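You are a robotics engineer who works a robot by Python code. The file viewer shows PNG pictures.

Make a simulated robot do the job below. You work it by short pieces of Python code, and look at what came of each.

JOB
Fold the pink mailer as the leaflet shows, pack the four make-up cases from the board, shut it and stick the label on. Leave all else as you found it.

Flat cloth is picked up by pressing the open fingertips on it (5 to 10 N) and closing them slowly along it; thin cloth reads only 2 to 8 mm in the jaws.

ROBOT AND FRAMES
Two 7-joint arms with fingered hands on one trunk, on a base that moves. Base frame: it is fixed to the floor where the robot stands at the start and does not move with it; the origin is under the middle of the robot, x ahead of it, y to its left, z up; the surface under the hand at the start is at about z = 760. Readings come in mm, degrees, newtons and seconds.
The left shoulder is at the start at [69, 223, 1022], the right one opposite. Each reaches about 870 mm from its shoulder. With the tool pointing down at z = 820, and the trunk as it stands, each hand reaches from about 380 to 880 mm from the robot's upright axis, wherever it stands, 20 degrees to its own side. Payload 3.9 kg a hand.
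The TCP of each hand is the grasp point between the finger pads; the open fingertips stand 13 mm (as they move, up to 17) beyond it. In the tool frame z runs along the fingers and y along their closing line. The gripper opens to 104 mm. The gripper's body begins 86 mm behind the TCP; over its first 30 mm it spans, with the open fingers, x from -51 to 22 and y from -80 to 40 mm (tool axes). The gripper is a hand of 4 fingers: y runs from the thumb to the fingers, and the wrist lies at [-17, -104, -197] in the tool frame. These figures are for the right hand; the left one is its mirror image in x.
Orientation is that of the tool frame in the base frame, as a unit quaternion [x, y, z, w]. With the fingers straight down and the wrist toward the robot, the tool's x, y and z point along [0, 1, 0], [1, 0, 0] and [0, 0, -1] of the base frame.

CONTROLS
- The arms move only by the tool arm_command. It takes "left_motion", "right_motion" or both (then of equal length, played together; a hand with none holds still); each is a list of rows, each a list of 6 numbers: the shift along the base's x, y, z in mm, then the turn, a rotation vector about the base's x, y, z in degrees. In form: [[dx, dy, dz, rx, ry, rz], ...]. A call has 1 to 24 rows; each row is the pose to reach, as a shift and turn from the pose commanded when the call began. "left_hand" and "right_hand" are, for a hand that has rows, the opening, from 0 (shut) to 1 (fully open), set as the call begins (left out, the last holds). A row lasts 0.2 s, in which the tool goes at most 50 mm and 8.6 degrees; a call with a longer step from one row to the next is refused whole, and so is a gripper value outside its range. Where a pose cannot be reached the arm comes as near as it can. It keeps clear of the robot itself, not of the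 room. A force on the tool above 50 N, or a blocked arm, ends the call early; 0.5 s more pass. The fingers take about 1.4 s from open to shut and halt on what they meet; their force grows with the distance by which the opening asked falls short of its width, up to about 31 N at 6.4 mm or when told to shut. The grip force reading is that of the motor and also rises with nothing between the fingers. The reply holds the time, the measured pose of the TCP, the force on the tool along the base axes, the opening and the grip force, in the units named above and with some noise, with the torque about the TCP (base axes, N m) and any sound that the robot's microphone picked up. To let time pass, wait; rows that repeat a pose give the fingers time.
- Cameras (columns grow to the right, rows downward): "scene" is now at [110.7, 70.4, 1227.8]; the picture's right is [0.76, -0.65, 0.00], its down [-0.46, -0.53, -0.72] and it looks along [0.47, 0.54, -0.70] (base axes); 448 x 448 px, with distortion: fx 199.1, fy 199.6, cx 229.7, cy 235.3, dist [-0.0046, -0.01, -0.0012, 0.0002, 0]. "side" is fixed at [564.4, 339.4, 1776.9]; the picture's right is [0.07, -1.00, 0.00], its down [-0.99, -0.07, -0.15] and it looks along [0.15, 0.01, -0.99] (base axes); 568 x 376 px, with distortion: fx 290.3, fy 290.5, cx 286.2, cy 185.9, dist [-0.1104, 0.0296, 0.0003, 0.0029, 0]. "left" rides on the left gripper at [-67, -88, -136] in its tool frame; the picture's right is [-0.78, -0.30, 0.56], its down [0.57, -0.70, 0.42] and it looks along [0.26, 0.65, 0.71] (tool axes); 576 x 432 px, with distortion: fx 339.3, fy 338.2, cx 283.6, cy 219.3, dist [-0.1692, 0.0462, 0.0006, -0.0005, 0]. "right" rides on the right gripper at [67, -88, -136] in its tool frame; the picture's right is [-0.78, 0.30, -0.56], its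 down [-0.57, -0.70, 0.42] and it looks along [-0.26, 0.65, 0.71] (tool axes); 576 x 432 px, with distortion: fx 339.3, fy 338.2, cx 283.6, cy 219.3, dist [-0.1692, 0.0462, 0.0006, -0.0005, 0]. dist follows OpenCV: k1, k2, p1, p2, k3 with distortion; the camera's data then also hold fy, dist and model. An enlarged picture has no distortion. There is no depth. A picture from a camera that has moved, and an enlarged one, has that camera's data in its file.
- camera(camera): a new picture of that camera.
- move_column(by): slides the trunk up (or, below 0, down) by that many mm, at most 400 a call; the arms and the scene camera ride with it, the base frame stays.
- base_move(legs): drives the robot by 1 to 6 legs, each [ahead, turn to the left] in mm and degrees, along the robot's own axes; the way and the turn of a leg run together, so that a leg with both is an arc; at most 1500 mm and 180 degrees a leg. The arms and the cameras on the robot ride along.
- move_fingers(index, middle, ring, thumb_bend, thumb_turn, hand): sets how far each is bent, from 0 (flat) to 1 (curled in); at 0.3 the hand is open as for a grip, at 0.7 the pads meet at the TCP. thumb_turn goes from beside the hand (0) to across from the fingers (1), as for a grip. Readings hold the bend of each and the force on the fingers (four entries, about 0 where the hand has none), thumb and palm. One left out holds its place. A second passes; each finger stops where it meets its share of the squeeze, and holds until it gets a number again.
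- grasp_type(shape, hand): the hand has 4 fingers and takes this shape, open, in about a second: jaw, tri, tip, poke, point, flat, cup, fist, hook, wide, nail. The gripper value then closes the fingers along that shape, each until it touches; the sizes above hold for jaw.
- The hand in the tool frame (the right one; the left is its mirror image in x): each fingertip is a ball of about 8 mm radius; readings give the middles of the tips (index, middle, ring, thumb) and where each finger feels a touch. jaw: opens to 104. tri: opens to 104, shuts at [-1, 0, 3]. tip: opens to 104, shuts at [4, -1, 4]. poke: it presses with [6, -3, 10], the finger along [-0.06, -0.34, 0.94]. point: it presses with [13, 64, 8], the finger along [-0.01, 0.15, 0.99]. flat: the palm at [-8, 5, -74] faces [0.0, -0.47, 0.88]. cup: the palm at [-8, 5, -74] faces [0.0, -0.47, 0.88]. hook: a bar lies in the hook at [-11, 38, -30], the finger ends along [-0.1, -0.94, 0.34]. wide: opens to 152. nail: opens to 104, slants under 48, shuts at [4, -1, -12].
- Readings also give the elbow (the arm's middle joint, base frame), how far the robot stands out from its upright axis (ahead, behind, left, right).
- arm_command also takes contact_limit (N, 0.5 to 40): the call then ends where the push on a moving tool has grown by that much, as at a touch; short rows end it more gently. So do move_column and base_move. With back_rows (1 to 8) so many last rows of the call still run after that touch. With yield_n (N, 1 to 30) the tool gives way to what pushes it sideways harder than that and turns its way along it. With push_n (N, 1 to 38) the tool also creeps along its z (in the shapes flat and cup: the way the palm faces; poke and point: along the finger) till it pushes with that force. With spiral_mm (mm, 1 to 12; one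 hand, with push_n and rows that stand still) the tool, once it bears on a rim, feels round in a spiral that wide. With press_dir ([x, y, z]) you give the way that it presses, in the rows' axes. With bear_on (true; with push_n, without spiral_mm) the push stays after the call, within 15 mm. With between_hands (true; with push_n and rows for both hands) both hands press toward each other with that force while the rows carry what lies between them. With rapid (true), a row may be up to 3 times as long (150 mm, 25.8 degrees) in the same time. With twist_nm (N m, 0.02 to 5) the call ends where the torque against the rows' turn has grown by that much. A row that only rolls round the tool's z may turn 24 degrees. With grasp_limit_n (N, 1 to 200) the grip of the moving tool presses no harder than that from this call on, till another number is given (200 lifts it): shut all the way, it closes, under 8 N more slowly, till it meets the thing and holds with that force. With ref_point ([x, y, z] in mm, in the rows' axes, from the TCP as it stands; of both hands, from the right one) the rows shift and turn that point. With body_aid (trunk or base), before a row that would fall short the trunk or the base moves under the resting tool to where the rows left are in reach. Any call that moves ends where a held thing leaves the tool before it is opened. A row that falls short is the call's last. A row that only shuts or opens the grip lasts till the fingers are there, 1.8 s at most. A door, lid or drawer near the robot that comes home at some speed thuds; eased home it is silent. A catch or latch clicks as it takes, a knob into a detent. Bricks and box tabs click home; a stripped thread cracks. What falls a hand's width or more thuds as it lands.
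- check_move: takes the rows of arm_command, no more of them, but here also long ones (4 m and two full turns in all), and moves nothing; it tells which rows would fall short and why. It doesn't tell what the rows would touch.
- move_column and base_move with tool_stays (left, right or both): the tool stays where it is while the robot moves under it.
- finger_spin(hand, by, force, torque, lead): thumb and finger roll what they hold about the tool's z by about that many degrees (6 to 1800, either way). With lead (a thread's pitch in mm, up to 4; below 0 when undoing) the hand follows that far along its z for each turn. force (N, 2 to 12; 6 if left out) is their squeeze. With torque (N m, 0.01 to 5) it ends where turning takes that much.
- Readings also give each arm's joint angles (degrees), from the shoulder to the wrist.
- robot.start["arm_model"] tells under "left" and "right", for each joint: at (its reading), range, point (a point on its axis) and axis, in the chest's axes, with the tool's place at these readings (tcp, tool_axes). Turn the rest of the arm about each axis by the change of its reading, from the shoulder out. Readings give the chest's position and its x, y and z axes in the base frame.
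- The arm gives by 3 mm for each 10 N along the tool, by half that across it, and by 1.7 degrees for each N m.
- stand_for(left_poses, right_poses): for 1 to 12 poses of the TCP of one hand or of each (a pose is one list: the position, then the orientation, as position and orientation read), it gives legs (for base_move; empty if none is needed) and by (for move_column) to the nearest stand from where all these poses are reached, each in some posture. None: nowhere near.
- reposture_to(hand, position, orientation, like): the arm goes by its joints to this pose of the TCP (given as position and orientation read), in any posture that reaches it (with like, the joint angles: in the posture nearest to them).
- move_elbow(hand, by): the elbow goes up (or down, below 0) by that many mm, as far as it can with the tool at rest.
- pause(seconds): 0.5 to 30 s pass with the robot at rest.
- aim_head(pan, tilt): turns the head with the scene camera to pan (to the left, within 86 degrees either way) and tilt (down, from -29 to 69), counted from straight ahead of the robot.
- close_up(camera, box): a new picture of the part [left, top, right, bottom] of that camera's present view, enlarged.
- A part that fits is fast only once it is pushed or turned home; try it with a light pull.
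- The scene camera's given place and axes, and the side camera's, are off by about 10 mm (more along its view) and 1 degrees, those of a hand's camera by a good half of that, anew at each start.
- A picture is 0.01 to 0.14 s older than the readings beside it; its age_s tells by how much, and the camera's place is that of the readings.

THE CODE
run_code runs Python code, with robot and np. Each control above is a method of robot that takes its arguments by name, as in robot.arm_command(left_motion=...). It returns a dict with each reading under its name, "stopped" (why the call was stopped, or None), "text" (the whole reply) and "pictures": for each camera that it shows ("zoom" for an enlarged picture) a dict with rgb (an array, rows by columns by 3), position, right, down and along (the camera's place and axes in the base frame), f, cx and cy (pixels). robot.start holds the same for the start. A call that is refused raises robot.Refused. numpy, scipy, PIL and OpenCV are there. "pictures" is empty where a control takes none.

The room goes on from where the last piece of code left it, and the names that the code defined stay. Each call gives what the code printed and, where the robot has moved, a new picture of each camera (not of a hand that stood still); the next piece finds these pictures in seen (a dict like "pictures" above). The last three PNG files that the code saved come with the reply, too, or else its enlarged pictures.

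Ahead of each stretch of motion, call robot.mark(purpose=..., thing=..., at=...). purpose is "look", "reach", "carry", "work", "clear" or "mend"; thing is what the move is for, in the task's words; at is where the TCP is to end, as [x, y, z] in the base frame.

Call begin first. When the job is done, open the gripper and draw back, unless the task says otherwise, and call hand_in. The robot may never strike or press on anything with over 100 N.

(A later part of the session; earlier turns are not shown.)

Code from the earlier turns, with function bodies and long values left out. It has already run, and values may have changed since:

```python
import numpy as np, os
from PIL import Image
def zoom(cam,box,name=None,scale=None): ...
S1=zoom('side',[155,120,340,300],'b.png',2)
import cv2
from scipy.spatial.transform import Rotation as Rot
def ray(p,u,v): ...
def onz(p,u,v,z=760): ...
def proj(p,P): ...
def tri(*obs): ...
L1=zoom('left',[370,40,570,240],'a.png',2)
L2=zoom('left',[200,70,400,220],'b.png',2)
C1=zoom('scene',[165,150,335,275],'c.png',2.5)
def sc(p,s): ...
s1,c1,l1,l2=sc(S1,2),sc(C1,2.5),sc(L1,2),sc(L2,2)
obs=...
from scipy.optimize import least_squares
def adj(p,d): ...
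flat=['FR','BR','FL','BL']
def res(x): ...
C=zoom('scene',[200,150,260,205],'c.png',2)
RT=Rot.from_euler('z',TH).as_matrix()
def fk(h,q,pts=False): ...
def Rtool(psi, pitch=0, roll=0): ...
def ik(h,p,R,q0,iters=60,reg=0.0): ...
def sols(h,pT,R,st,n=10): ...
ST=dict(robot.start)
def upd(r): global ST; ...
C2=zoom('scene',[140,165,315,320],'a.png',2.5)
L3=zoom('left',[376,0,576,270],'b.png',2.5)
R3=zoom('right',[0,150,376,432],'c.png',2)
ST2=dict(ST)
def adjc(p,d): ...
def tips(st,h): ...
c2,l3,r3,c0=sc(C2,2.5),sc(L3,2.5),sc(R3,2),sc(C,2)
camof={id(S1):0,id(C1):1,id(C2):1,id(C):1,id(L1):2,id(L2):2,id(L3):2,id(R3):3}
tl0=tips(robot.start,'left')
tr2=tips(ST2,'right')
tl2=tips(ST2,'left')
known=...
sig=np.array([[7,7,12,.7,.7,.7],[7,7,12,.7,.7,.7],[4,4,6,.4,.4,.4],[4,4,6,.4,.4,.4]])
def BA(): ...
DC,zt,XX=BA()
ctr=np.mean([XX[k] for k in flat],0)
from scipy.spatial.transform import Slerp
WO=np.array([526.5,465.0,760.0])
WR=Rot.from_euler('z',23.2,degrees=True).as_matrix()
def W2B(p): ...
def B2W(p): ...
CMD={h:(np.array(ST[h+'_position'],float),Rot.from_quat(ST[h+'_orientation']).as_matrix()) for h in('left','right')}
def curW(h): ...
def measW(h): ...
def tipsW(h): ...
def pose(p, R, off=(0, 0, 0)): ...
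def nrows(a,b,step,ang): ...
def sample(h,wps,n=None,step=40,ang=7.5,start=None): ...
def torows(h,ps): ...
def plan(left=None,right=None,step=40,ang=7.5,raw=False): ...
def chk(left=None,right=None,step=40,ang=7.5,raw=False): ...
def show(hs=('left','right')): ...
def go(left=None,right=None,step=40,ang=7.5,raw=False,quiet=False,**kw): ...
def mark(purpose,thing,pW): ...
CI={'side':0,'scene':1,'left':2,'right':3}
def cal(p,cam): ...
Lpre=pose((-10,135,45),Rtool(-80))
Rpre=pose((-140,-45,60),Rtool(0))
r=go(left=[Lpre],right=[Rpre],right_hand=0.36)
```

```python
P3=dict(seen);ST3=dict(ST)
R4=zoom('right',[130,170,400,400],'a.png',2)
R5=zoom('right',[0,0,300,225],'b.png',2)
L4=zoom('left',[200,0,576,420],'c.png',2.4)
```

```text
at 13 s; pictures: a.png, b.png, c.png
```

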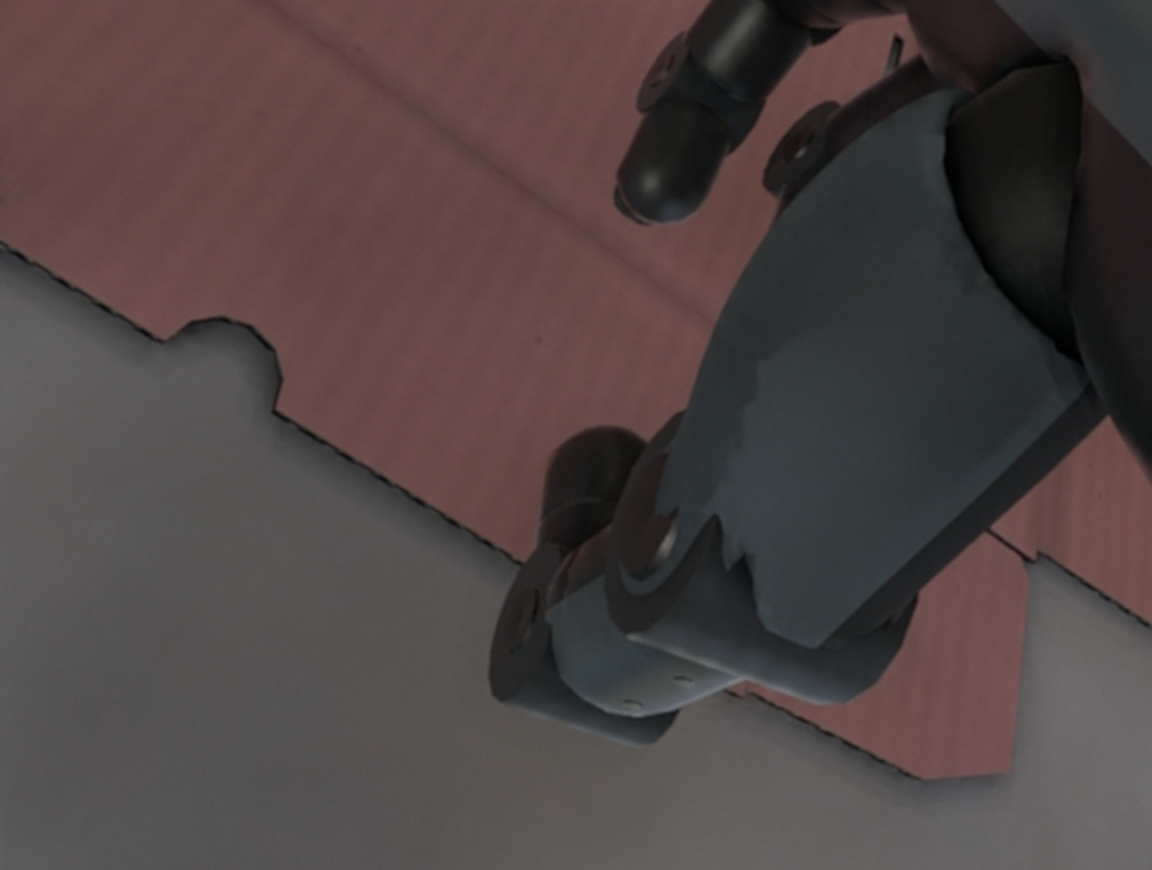

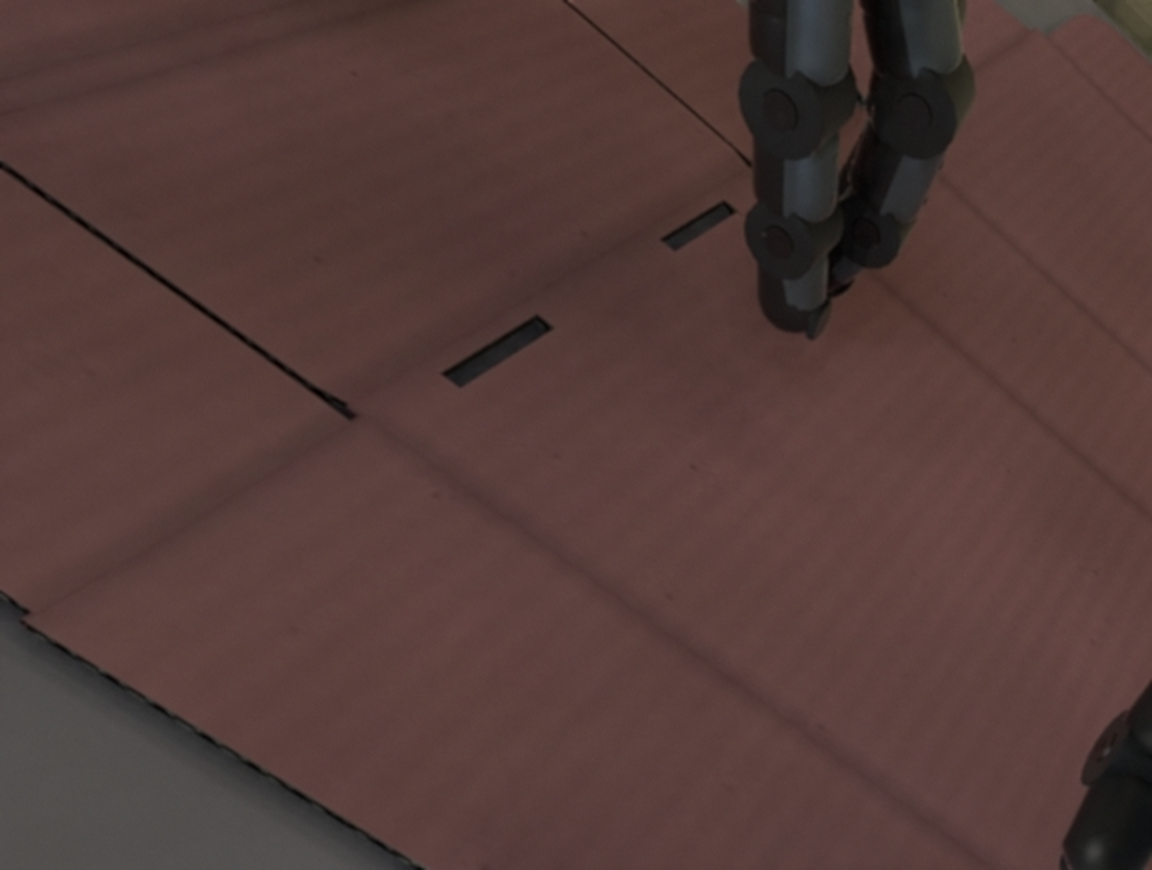

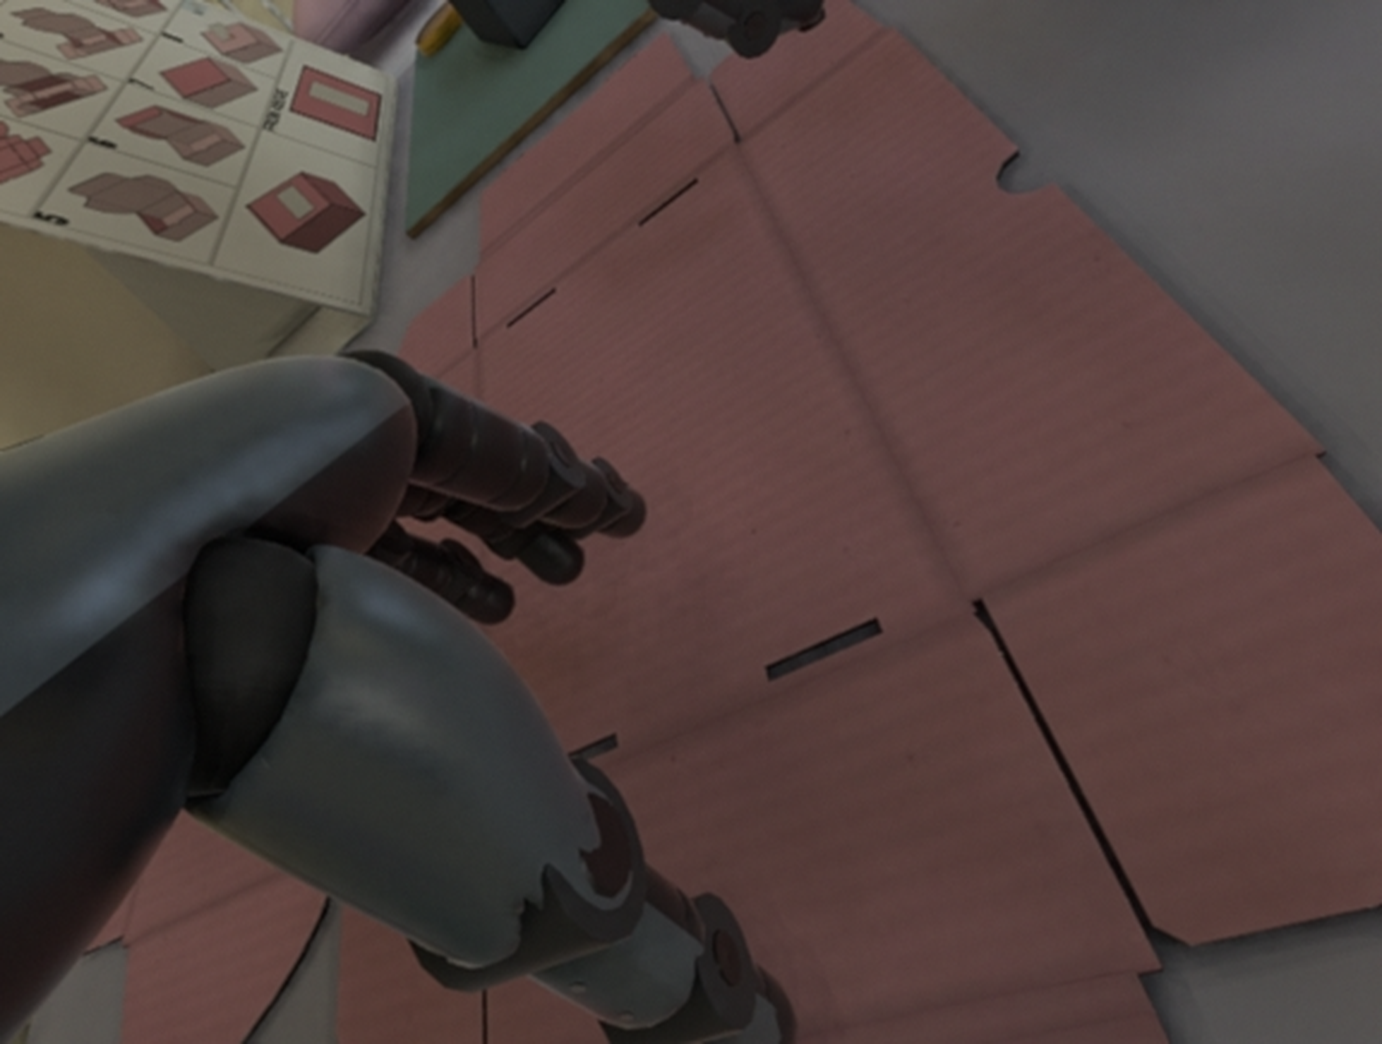

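```python
r4,r5,l4=sc(R4,2),sc(R5,2),sc(L4,2.4)
camof.update({id(R4):3,id(R5):3,id(L4):2})
for k,o in {'notchL':[r4(163,340),l4(1059,186)],'notchR':[r4(275,409),l4(1018,151)],'FL':[r5(353,414),l4(978,602)],'BL':[r5(752,164)],'fwL':[r5(24,619),l4(1323,456)],'earFR':[r4(1011,772)],'FR':[l4(739,141)],'BR':[l4(475,346)],'boardBL':[l4(409,233)],'RwF':[l4(668,35)]}.items(): obs[k]+=o
tr3=tips(ST3,'right');tl3=tips(ST3,'left')
known+=[(tr3[0],r4(662,180)),(tr3[3],r4(598,476)),(tl3[0],r5(793,303)),(tl3[0],l4(620,512)),(tl3[1],l4(556,558)),(tl3[2],l4(489,598))]
first={id(C1),id(C),id(L1),id(L2)}
def BA():
    names=list(obs);X0=np.array([XX[k] for k in names])
    def res(x):
        D=x[:24].reshape(4,6);zt=x[24];o=x[25:28];X=x[28:].reshape(-1,3);r=list((D/sig).ravel())+list(o/[4,4,.3]);cache={}
        Rz=Rot.from_euler('z',o[2],degrees=True).as_matrix()
        def g(p):
            if id(p) not in cache: cache[id(p)]=adjc(p,D[camof[id(p)]])
            return cache[id(p)]
        for k,P in zip(names,X):
            for p,u,v in obs[k]:
                Q=Rz@P+[o[0],o[1],0] if id(p) in first else P
                r+=list((proj(g(p),Q)[0]-[u,v])/0.8)
            if k in flat: r.append((P[2]-zt)/0.3)
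        for P,(p,u,v) in known: r+=list((proj(g(p),P)[0]-[u,v])/(p['f']/250.))
        return np.array(r)
    s=least_squares(res,np.r_[DC.ravel(),zt,0,0,0,X0.ravel()],loss='soft_l1');print('stance off',s.x[25:28],s.cost)
    return s.x[:24].reshape(4,6),s.x[24],dict(zip(names,s.x[28:].reshape(-1,3)))
DC,zt,XX=BA();print(np.round(DC,2).tolist(),zt)
for k in XX: print(k,B2W(XX[k]))
for P,(p,u,v) in known: print(proj(adjc(p,DC[camof[id(p)]]),P)[0]-[u,v],p['f'])
```

```text
stance off [ 0.2 -1.3 -0. ] 55.12098747060375
[[0.45, -1.8, 7.17, -0.52, 0.52, 0.35], [-6.66, -3.03, -13.29, -0.8, 0.58, 0.08], [3.23, -1.4, 16.63, 0.22, -0.77, 0.12], [6.37, 4.83, -9.82, -0.25, 0.15, -0.27]] 763.1382311676183
FR [ -80.4 -121.2    3.1]
BR [  80.6 -121.4    3.1]
RwF [ -72.  -273.6    1.6]
RwB [  74.1 -272.9    2.4]
lhR [ 154.6 -114.1    1.9]
ltR [ 308.2 -109.5    2.3]
lfR [ 277.8 -177.     1.3]
FL [-79.7 121.2   3.2]
BL [ 81.9 122.2   3.2]
LwF [-71.  274.2   2.7]
LwB [ 75.2 274.2   2. ]
earFR [-132.9 -194.4    2.6]
earFL2 [-131.6  195.6    0.5]
sideRF [ -79.6 -195.8    3. ]
lhL [155.2 113.5   2.6]
boardBL [ 141.4 -299.     6.5]
leaflet [ 176.6 -236.2    1.9]
lfL [278.6 175.7   1.6]
ltL [306.4 110.4   3.7]
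tabBL [383.7 326.   -1.6]
fwR [-151.9 -120.9    5.2]
fwL [-149.7  121.1    1.8]
notchL [-150.5   11.6    2.2]
notchR [-150.4  -10.8    2. ]
[-6.  -5.3] 1485.8
[ 0.4 -1.9] 1485.8
[-0.9 -3.4] 1485.8
[-1.7 -3.5] 1485.8
[-0.  -2.2] 507.5
[-0.6 -1.1] 507.5
[ 0.4 -0.3] 507.5
[ 3.6 -0.9] 448.5
[ 1.9 -0.4] 448.5
[-0.3 -1.5] 463.5
[0.8 2.5] 463.5
[ 0.4 -1. ] 593.8
[ 0.8 10.5] 593.8
[-1.7  2.1] 555.5
[ 1.5 -1. ] 296.8
[1.9 1.4] 296.8
[0.7 1.2] 296.8
at 13 s; pictures: none, as the robot has not moved
```

```python
THN=np.array([1.1,-27.4,-12.7])  # right thumb tip, nail shape
Rn=Rtool(0,4)
mark('reach','pink mailer: hold the base',(-10,135,13))
go(left=[pose((-10,135,20),Rtool(-80))],right=[pose((-163,-45,22),Rn,THN)],quiet=True)
r=go(left=[pose((-10,135,20),Rtool(-80))]*4,raw=True,push_n=8,bear_on=True)
mark('reach','pink mailer: front wall edge',pose((-163,-45,11),Rn,THN)[0])
r=go(right=[pose((-163,-45,4),Rn,THN)],step=3,contact_limit=3)
show(['left'])
```

```text
>> ["left joints allow a turn about the tool's z of: [140.0, -140.0]", "right joints allow a turn about the tool's z of: [310.0, -170.0]"]
>> ["left joints allow a turn about the tool's z of: [140.0, -140.0]", 'left_mean force: [-0.73, 0.34, 2.94]', 'left_still pressing with: 8', 'left_touch: [-, [8.9, 62.1, 11.9], -, -]', 'right_mean force: [-0.09, 0.07, -0.18]']
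left W [ -8.3 134.2  13.9] cmd [ -8.3 134.2  13.9] F [-1.8  2.2  6.9] w 103.0 ff [0.0, 7.0, 0.0, 0.0, 0.0, 0.0] q [ 28.  40. -26.  93.  80. -80. -60.] elb [-361.3  298.1  200.6]
   tipsW [[-10.9, 73.3, 11.2], [12.4, 77.5, 10.2], [36.4, 80.9, 14.7], [-18.4, 193.4, 12.7]] bend [0.3, 0.3, 0.3, 0.3, 0.98]
>> ["right joints allow a turn about the tool's z of: [310.0, -170.0]", "stopped in row 6 (right hand): the force on the tool changed by as much as was asked; the commanded pose now lies on the row's line, as far along as the tool got", 'left_still pressing with: 8', 'left_touch: [-, [9.0, 62.7, 11.7], -, -]', 'right_touch: [[13.1, 20.5, -4.4], -, -, -]']
STOPPED stopped in row 6 (right hand): the force on the tool changed by as much as was asked; the commanded pose now lies on the row's line, as far along as the tool got
right W [-136.4  -45.7   -2.4] cmd [-136.4  -45.7   -2.4] F [-0.5 -0.1  1.4] w 37.4 ff [1.3, 0.0, 0.0, 0.0, 0.1, 0.0] q [  74.   31.  -95.  115. -149.   90.  -62.] elb [-122.4 -343.1  339.9]
   tipsW [[-111.7, -35.7, 11.3], [-143.6, -56.5, 43.4], [-147.5, -75.2, 50.7], [-164.6, -44.6, 8.4]] bend [0.67, 0.93, 0.95, 0.46, 1.0]
left W [ -8.4 134.6  13.9] cmd [ -8.3 134.2  13.9] F [-1.2  2.1  7.8] w 103.7 ff [0.1, 7.6, 0.0, 0.1, 0.0, 0.0] q [ 28.  40. -26.  92.  80. -80. -60.] elb [-362.8  295.   204. ]
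   tipsW [[-11.1, 73.6, 11.7], [12.7, 76.4, 10.6], [36.3, 81.1, 15.1], [-18.3, 193.7, 12.2]] bend [0.3, 0.3, 0.3, 0.3, 0.98]
at 17 s; pictures: scene, right, left, side
```

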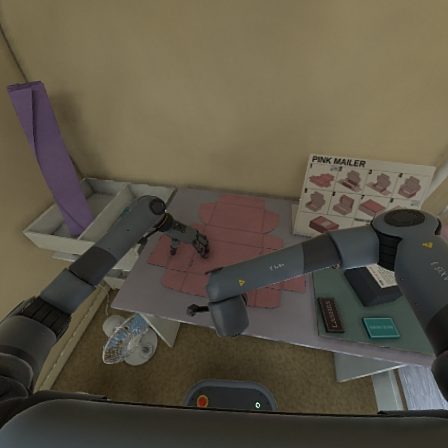

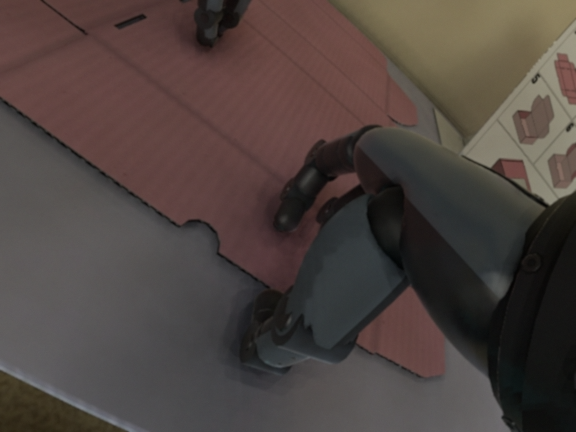

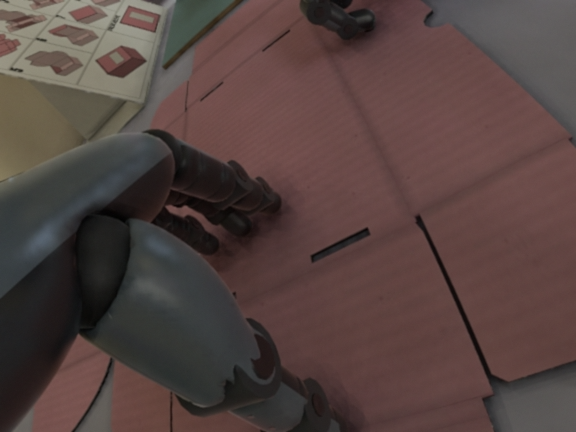

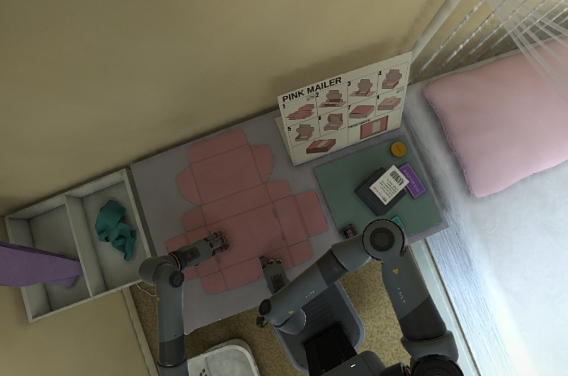

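```python
go(right=[pose((-164,-45,20),Rtool(0,0),THN)],quiet=True)
r=upd(robot.move_fingers(index=0.93,hand='right'));print(r['right_fingertips'],r['right_bend'])
THN=np.array(r['right_fingertips'][3])
r=go(right=[pose((-164,-45,3),Rtool(0,0),THN)],step=2.5,contact_limit=3)
```

```text
>> ["right joints allow a turn about the tool's z of: [310.0, -170.0]", 'left_still pressing with: 8', 'left_touch: [-, [8.7, 64.0, 12.5], -, -]']
[[7.0, -6.3, -32.8], [-11.0, -4.0, -46.2], [-29.7, -7.5, -53.7], [1.1, -27.4, -12.7]] [0.87, 0.93, 0.95, 0.46, 1.0]
>> ["right joints allow a turn about the tool's z of: [310.0, -170.0]", "stopped in row 7 (right hand): the force on the tool changed by as much as was asked; the commanded pose now lies on the row's line, as far along as the tool got", 'left_still pressing with: 8', 'left_touch: [-, [9.2, 62.9, 12.9], -, -]', 'right_touch: [-, -, -, [4.0, -23.5, -5.1]]']
STOPPED stopped in row 7 (right hand): the force on the tool changed by as much as was asked; the commanded pose now lies on the row's line, as far along as the tool got
right W [-135.3  -47.4   -5.2] cmd [-135.3  -47.4   -5.2] F [0.3 0.4 1.3] w 19.1 ff [0.1, 0.1, 0.1, 0.1, 1.0, 0.0] q [  74.   33.  -94.  114. -145.   86.  -65.] elb [-122.7 -353.1  342.7]
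   tipsW [[-148.3, -40.3, 39.6], [-139.4, -58.3, 41.0], [-143.0, -77.0, 48.5], [-162.8, -47.0, 9.0]] bend [0.93, 0.93, 0.95, 0.46, 1.0]
at 21 s; pictures: scene, right, side
```

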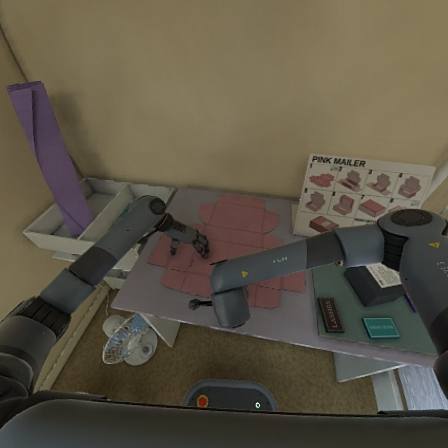

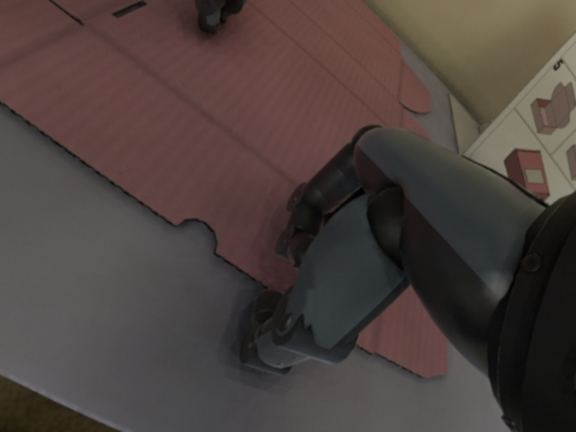

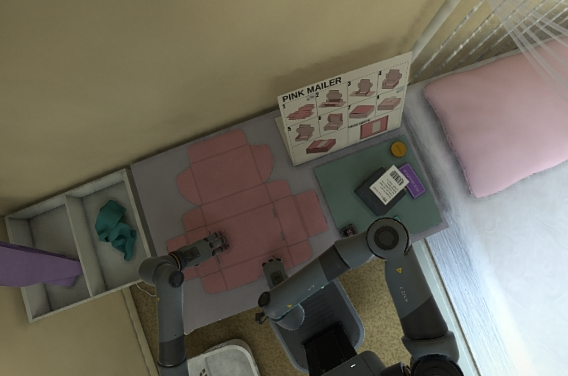

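```python
THN=np.array([1.1,-27.4,-12.7])
mark('work','pink mailer: raise the front wall',(-125,-47,-5))
p,R=curW('right')
rows=[(p,R)]*2+[(p+[dx,0,0],R) for dx in(2,4,6,7.5,9,10,11)]
r=go(right=rows,raw=True,push_n=2.5,contact_limit=6)
print(r['text'])
Z=zoom('right',[170,190,350,380],'a.png',2)
```

```text
>> ["right joints allow a turn about the tool's z of: [310.0, -170.0]", 'left_still pressing with: 8', 'left_touch: [-, [8.1, 65.2, 11.4], -, -]', 'right_touch: [-, -, -, [-0.2, -22.7, -5.0]]']
right W [-126.6  -45.8   -3.8] cmd [-126.6  -45.8   -3.8] F [-4.5 -1.4  2.4] w 20.0 ff [0.0, 0.1, 0.0, 0.0, 6.6, 0.1] q [  74.   34.  -94.  113. -145.   85.  -66.] elb [-120.4 -350.2  342.9]
   tipsW [[-139.4, -38.8, 41.0], [-130.5, -56.8, 42.4], [-134.1, -75.5, 49.9], [-154.6, -45.8, 8.3]] bend [0.93, 0.93, 0.95, 0.45, 1.0]
time_s: 23.6
left_position: [465.6, 585.6, 773.3]
left_orientation: [0.958, 0.286, 0.007, 0.006]
left_contact_force: [-0.3, 2.0, 6.1]
left_still pressing with: 8
left_ft_torque: [-0.28, -0.27, 0.1]
left_gripper_width: 103.9
left_finger_force: 0.1
left_shape: jaw
left_bend: [0.3, 0.29, 0.3, 0.3, 0.98]
left_finger forces: [0.0, 6.2, 0.0, 0.0, 0.0, 0.0]
left_fingertips: [[-13.0, 59.6, 3.0], [11.0, 61.5, 4.4], [35.0, 60.2, 0.0], [0.1, -60.0, 0.8]]
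left_touch: [-, [8.1, 65.2, 11.4], -, -]
left_joint angles: [27.5, 39.6, -25.6, 92.5, 79.8, -79.6, -59.6]
left_elbow: [79.2, 595.9, 962.7]
right_position: [428.2, 373.0, 756.2]
right_orientation: [0.551, 0.834, -0.001, 0.0]
right_contact_force: [-3.6, -3.1, 2.4]
right_ft_torque: [0.02, 0.08, 0.02]
right_gripper_width: 20.0
right_finger_force: 3.3
right_shape: fingers
right_bend: [0.93, 0.93, 0.95, 0.45, 1.0]
right_finger forces: [0.0, 0.1, 0.0, 0.0, 6.6, 0.1]
right_fingertips: [[7.0, -12.9, -44.8], [-11.0, -4.0, -46.2], [-29.7, -7.5, -53.7], [0.0, -28.0, -12.1]]
right_touch: [-, -, -, [-0.2, -22.7, -5.0]]
right_joint angles: [74.2, 33.5, -93.8, 112.6, -144.6, 84.6, -65.8]
right_elbow: [553.8, 95.7, 1102.9]
right joints allow a turn about the tool's z of: [310.0, -170.0]
trunk travel left (down, up): [-603.0, 337.0]
robot x, y, heading: [83.9, 144.9, 32.5]
stands out: [612.0, 243.0, 464.0, 358.0]
chest position: [90.0, 146.8, 1150.0]
chest axes: [[0.8463, 0.5326, 0.0014], [-0.5326, 0.8463, 0.0], [-0.0012, -0.0007, 1.0]]
head pan, tilt: [3.0, 48.1]
at 24 s; pictures: scene, right, side, a.png
```

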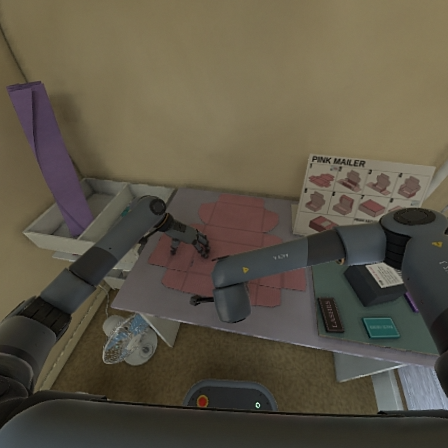

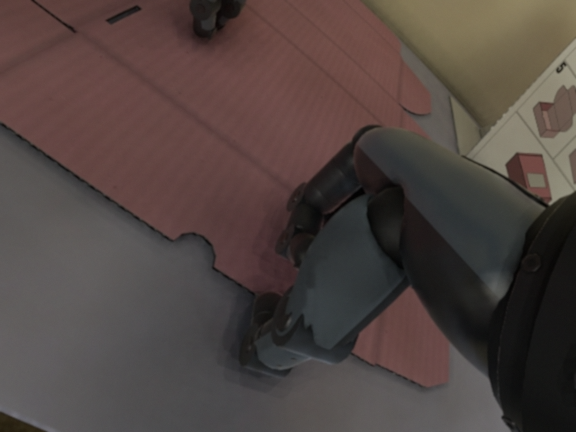

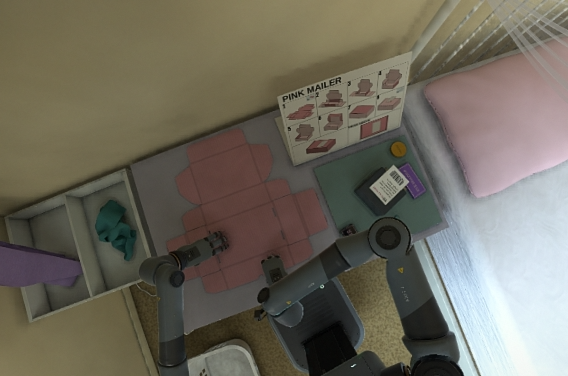

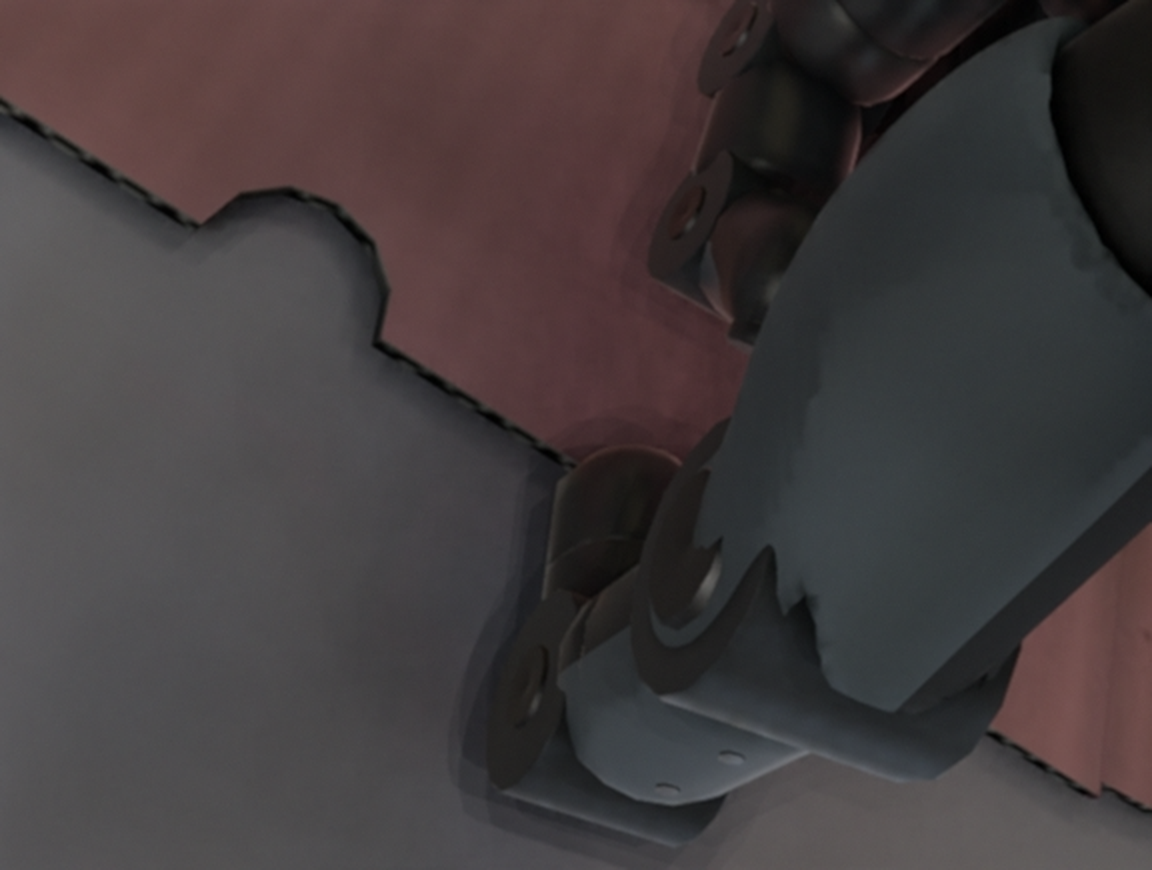

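```python
p0,R=curW('right');p0=p0.copy();rr=70.5
rows=[(p0+[rr*(1-np.cos(a))+0.3,0,rr*np.sin(a)],R) for a in np.radians([2,5,9,14,19,24,30])]
r=go(right=rows,raw=True)
```

```text
>> ["right joints allow a turn about the tool's z of: [310.0, -160.0]", 'left_still pressing with: 8', 'left_touch: [-, [8.1, 63.3, 11.6], -, -]']
right W [-115.   -47.1   28.7] cmd [-116.8  -45.8   31.5] F [ 0.4 -0.5  0.1] w 19.3 ff [0.0, 0.0, 0.1, 0.1, 0.0, 0.0] q [  77.   36.  -91.  115. -140.   86.  -68.] elb [-116.3 -357.3  366.3]
   tipsW [[-127.9, -40.0, 73.5], [-119.0, -58.0, 74.9], [-122.6, -76.7, 82.4], [-142.4, -46.4, 41.4]] bend [0.93, 0.93, 0.95, 0.46, 1.0]
at 26 s; pictures: scene, right, side
```

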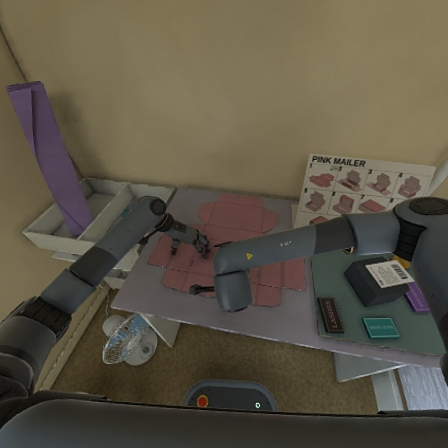

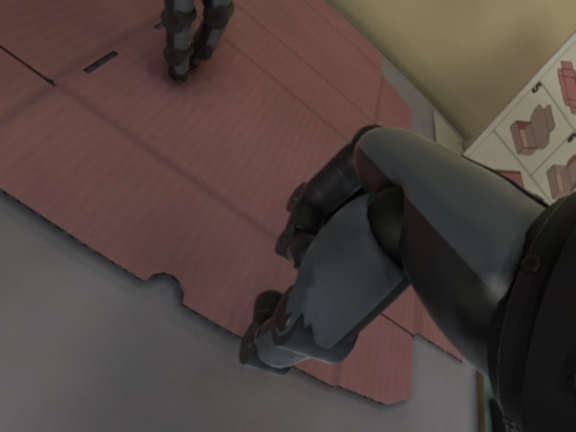

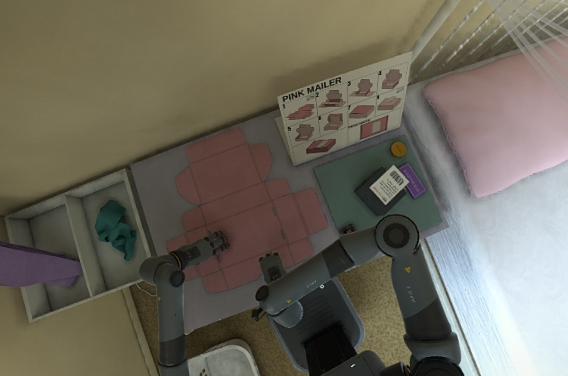

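```python
# blank model (flat coordinates), hinge tree
BX,BY=80.5,121.5
PAN={'base':(None,None,[(-BX,-BY),(BX,-BY),(BX,BY),(-BX,BY)]),
'front':('base',((-BX,0),(0,1)),[(-BX,-121),(-151,-121),(-151,-11),(-141,0),(-151,11),(-151,121),(-BX,121)]),
'back':('base',((BX,0),(0,-1)),[(BX,-120),(153,-120),(153,120),(BX,120)]),
'lid':('back',((154,0),(0,-1)),[(154,-113),(308,-113),(308,113),(154,113)]),
'tuck':('lid',((308,0),(0,-1)),[(308,-110),(360,-110),(372,-96),(372,96),(360,110),(308,110)])}
for s,n in((1,'L'),(-1,'R')):
    ax=(s,0)
    PAN['ef'+n]=('front',((0,s*120),ax),[(-83,s*120),(-83,s*190),(-87,s*195),(-132,s*195),(-149,s*174),(-149,s*120)])
    PAN['eb'+n]=('back',((0,s*120),ax),[(83,s*120),(83,s*190),(87,s*195),(132,s*195),(149,s*174),(149,s*120)])
    PAN['side'+n]=('base',((0,s*BY),ax),[(-BX,s*BY),(-BX,s*195),(BX,s*195),(BX,s*BY)])
    PAN['sp'+n]=('side'+n,((0,s*195),ax),[(-74,s*195),(-74,s*203),(74,s*203),(74,s*195)])
    PAN['in'+n]=('sp'+n,((0,s*203),ax),[(-73.5,s*203),(-73.5,s*274),(73.5,s*274),(73.5,s*203)])
    PAN['lf'+n]=('lid',((0,s*113),ax),[(156,s*113),(172,s*140),(195,s*160),(228,s*176),(278,s*176),(303,s*113)])
BOX={'x':0,'y':0,'yaw':0,'z':2.0}
def panelT(k,A):
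    par,h,_=PAN[k]
    if par is None:
        return Rot.from_euler('zyx',[A.get('yaw',0),A.get('ry',0),A.get('rx',0)],degrees=True).as_matrix(),np.array([A.get('x',0),A.get('y',0),A.get('z',2.)])
    R,t=panelT(par,A);p=np.array([*h[0],0.]);Ri=Rot.from_rotvec(np.array([*h[1],0.])*np.radians(A.get(k,0))).as_matrix()
    return R@Ri,R@(p-Ri@p)+t
def bp(k,xy,A=None):
    R,t=panelT(k,BOX if A is None else A);xy=np.atleast_2d(np.array(xy,float))
    if xy.shape[1]==2: xy=np.c_[xy,np.zeros(len(xy))]
    return np.squeeze(xy@R.T+t)
def overlay(p,cam,name,scale=2,A=None,pts=None,model=True):
    im=np.array(Image.fromarray(p['rgb']).resize((int(p['rgb'].shape[1]*scale),int(p['rgb'].shape[0]*scale)),Image.LANCZOS)).astype(float)
    im=np.clip(255*(im/255)**0.75*1.1,0,255).astype(np.uint8).copy();q=cal(p,cam)
    def px(P): return (proj(q,W2B(P))+0.5)*scale-0.5
    if model:
      for k in PAN:
        P=bp(k,PAN[k][2],A);P=np.vstack([P,P[:1]])
        for a,b in zip(P[:-1],P[1:]):
            Q=a+(b-a)*np.linspace(0,1,max(2,int(np.linalg.norm(b-a)/6)))[:,None]
            d=W2B(Q)-q['position'];ok=(d@q['along'])>0.55*np.linalg.norm(d,axis=1)
            for u in px(Q)[ok]: cv2.circle(im,(int(round(u[0])),int(round(u[1]))),1,(0,255,255),-1)
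    if pts is not None:
        for u in px(np.array(pts)): cv2.circle(im,(int(u[0]),int(u[1])),4,(255,255,0),1)
    Image.fromarray(im).save(name)
VIEW={}
def look(cam,box,name,scale=2,model=True,pts=None):
    p=robot.close_up(camera=cam,box=box)['pictures']['zoom'] if box else robot.camera(camera=cam)['pictures'][cam]
    VIEW[name]=(p,cam,scale);overlay(p,cam,name+'.png',scale,None,pts,model);return p
def redraw(*ns):
    for n in ns: p,cam,s=VIEW[n];overlay(p,cam,n+'.png',s)
def ob(n,u,v):
    p,cam,s=VIEW[n];return (cal(p,cam),(u+0.5)/s-0.5,(v+0.5)/s-0.5)
def atz(n,u,v,z): return B2W(onz(*ob(n,u,v),760+z))
def triW(*o):
    X,e=tri(*[ob(*a) for a in o]);return B2W(X),np.round(e,1)
def fit(free,pts):
    # pts: (view,u,v,panel,(x,y))
    O=[(ob(n,u,v),k,xy) for n,u,v,k,xy in pts]
    def res(x):
        A=dict(BOX);A.update(zip(free,x));r=[]
        for o,k,xy in O:
            c,d=ray(*o);e=W2B(bp(k,xy,A))-c;r+=list(np.cross(e,d))
        return np.array(r)
    s=least_squares(res,[BOX.get(k,0)+0.01 for k in free]);BOX.update(zip(free,[float(round(v,1)) for v in s.x]))
    print({k:BOX[k] for k in free},'res mm',np.linalg.norm(s.fun.reshape(-1,3),axis=1).round(1))
look('right',None,'a');look('left',None,'b');look('scene',[140,185,315,320],'c',2.3)
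```

```text
at 26 s; pictures: a.png, b.png, c.png
```

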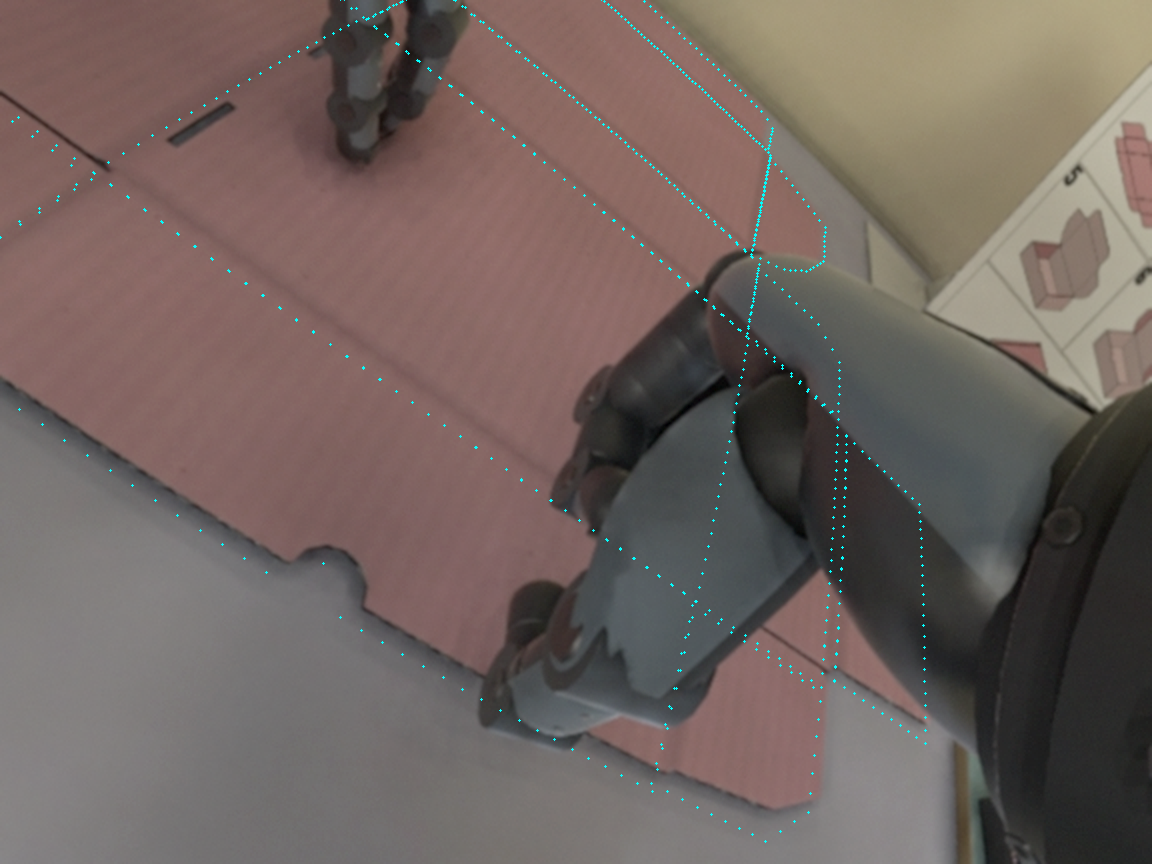

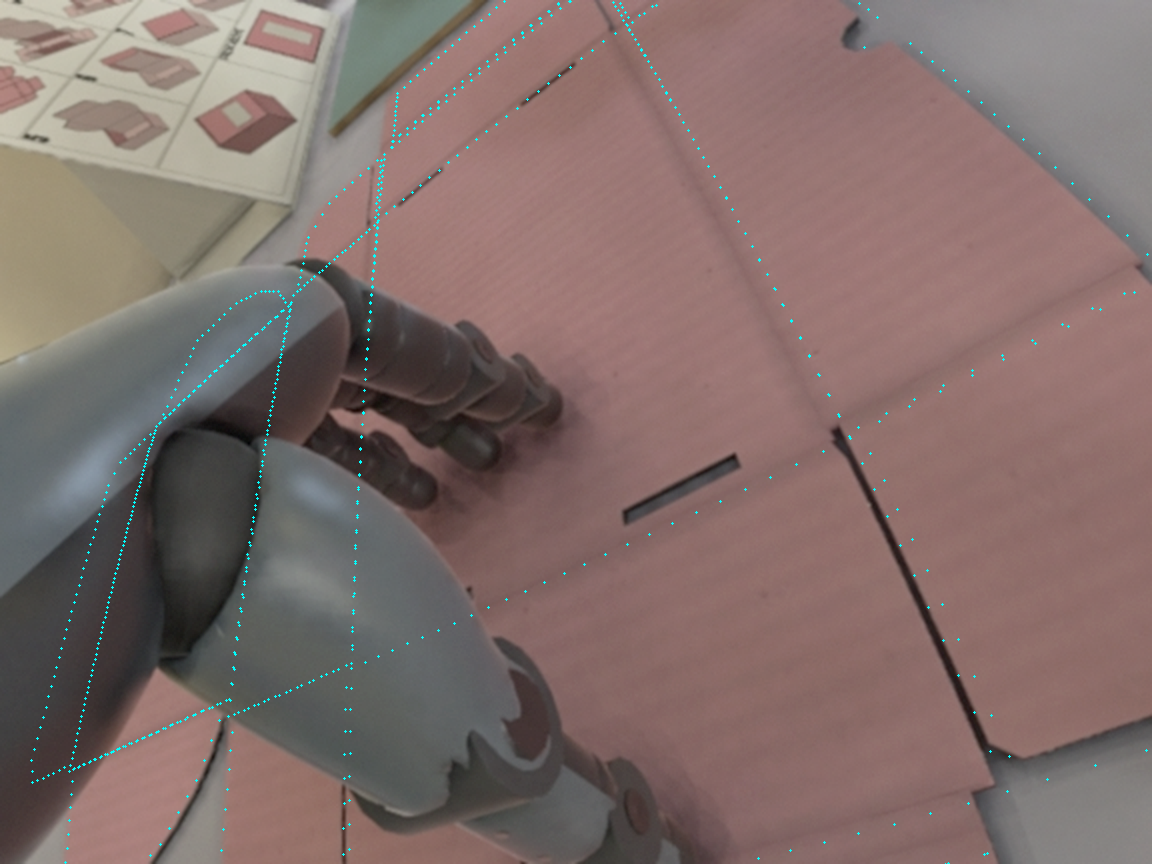

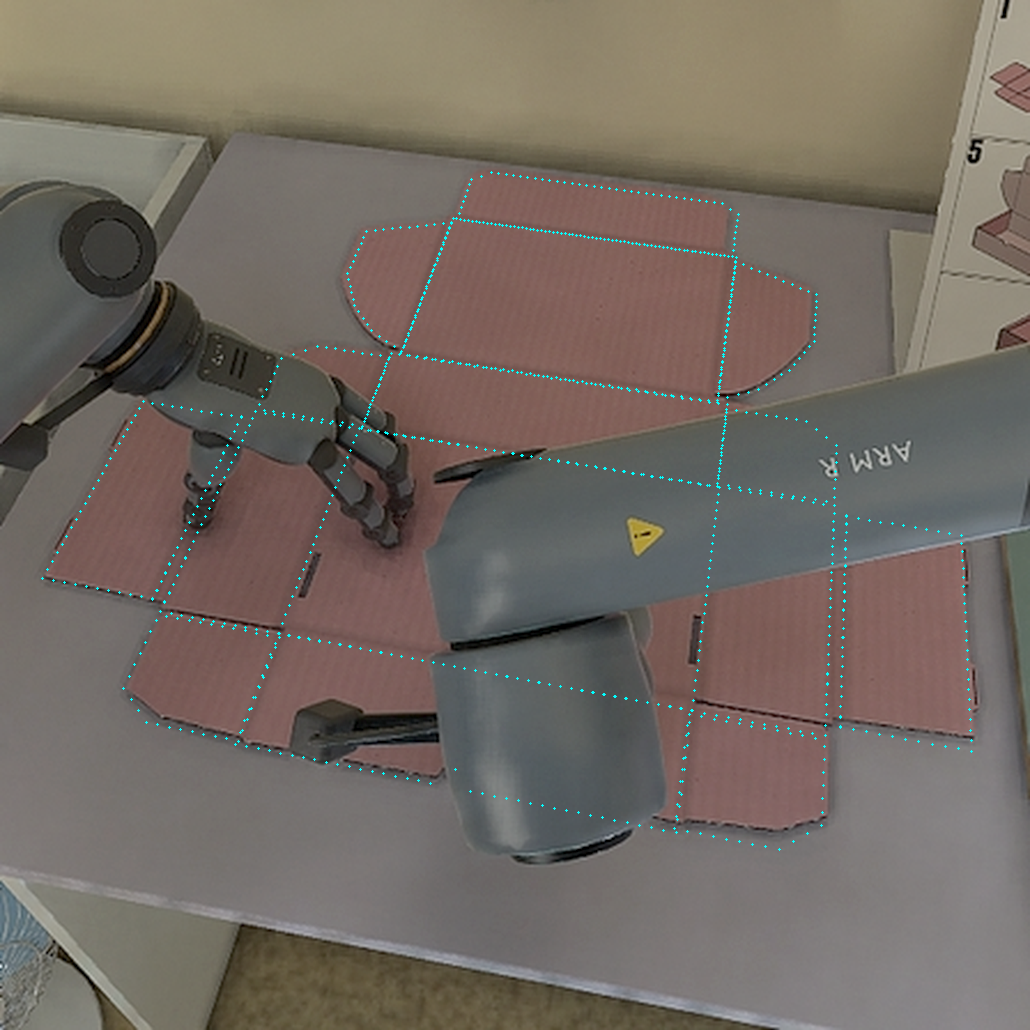

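```python
fit(['x','y','yaw','front'],[('a',108,168,'base',(-BX,BY)),('b',838,429,'base',(-BX,BY)),('b',613,29,'base',(-BX,-BY)),('b',368,224,'base',(BX,-BY)),('c',694,702,'base',(-BX,-BY)),('c',283,629,'base',(-BX,BY)),
('a',289,562,'front',(-151,11)),('a',364,608,'front',(-151,-11)),('b',890,42,'front',(-151,11)),('b',858,20,'front',(-151,-11)),('b',1143,266,'front',(-151,121)),('c',973,738,'inR',(-73.5,-274)),('c',47,575,'inL',(-73.5,274))])
look('right',[0,150,300,375],'a',2,model=False);look('scene',[160,265,240,325],'c',2,model=False)
```

```text
{'x': 4.6, 'y': -1.4, 'yaw': 0.7, 'front': 1.4} res mm [1.  2.  1.1 1.7 1.7 0.3 0.4 1.  0.3 0.9 0.3 1.1 0.9]
at 26 s; pictures: a.png, c.png
```

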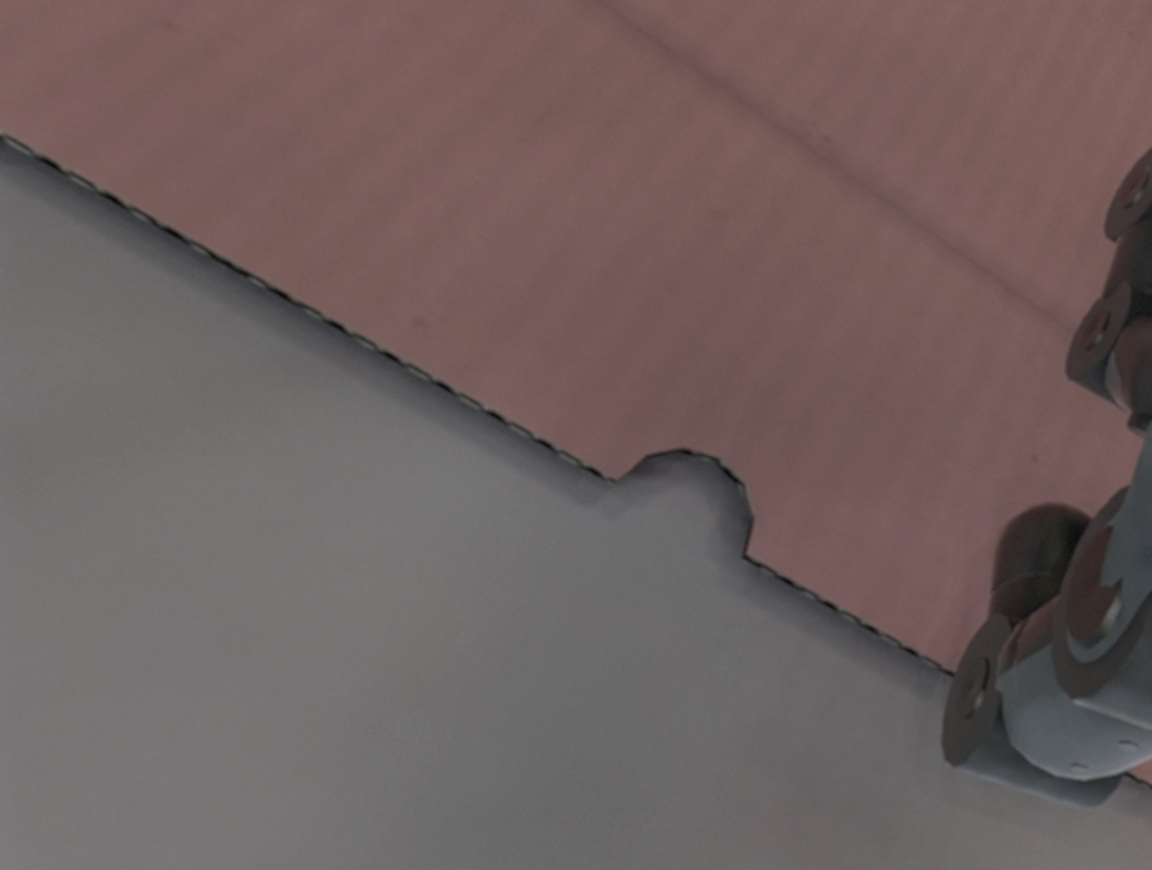

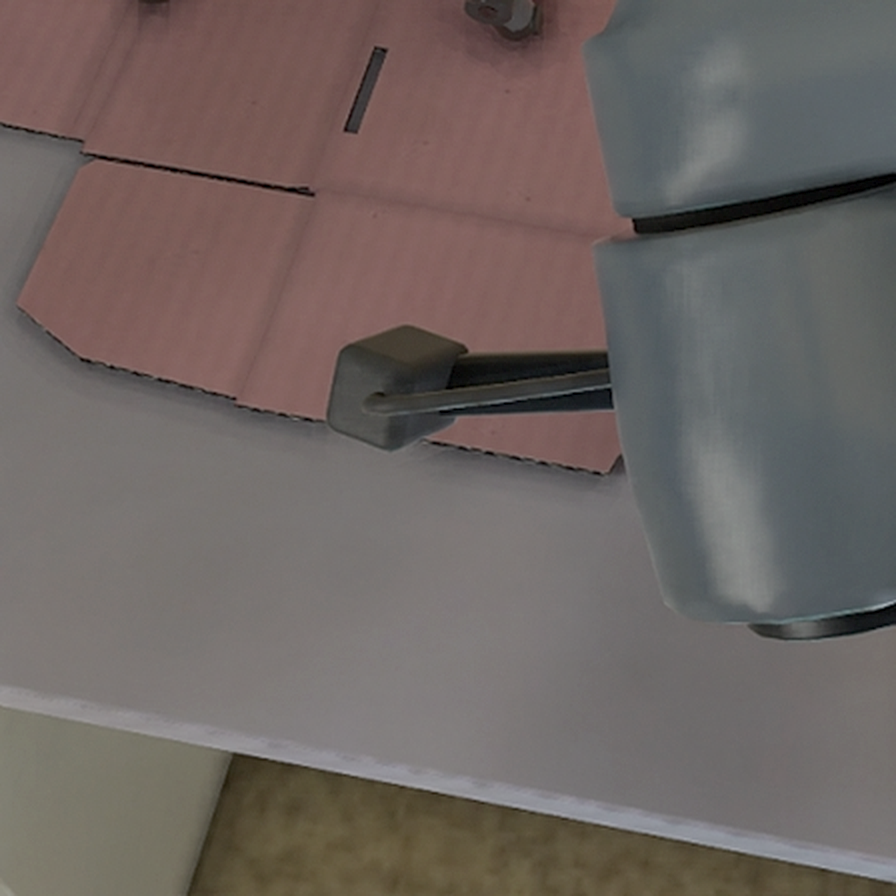

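```python
def sync(h): CMD[h]=(np.array(ST[h+'_position'],float),Rot.from_quat(ST[h+'_orientation']).as_matrix())
_go=go
def go(*a,quiet=False,**k):
    import io,contextlib
    f=io.StringIO()
    with contextlib.redirect_stdout(f): r=_go(*a,quiet=True,**k)
    for l in f.getvalue().split('\n'):
        if l.startswith('>>'):
            e=[s for s in eval(l[3:]) if 'joints allow' not in s and 'stopped in' not in s]
            if e: print('>>',e)
        elif l: print(l)
    if not quiet: show([h for h in('left','right') if k.get(h) is not None])
    return r
sync('right');Rn=Rtool(0,0)
mark('mend','pink mailer: raise the front wall',pose((-112,-45,62),Rn,THN)[0])
r=go(right=[pose((-163,-45,34),Rn,THN),pose((-163,-45,16),Rn,THN),pose((-160,-45,8.6),Rn,THN)],step=12)
```

```text
>> ['left_still pressing with: 8', 'left_touch: [-, [7.8, 62.4, 12.1], -, -]']
right W [-132.9  -45.5   -4.5] cmd [-132.6  -46.1   -4.1] F [-0.7  0.1  0.9] w 19.3 ff [0.0, 0.1, 0.0, 0.0, 0.0, 0.1] q [  74.   33.  -94.  114. -145.   85.  -64.] elb [-120.  -350.9  345.3]
   tipsW [[-145.8, -38.7, 40.3], [-137.0, -56.8, 41.6], [-140.5, -75.5, 49.0], [-160.3, -44.9, 8.2]] bend [0.93, 0.93, 0.95, 0.46, 1.0]
at 28 s; pictures: scene, right, side
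```

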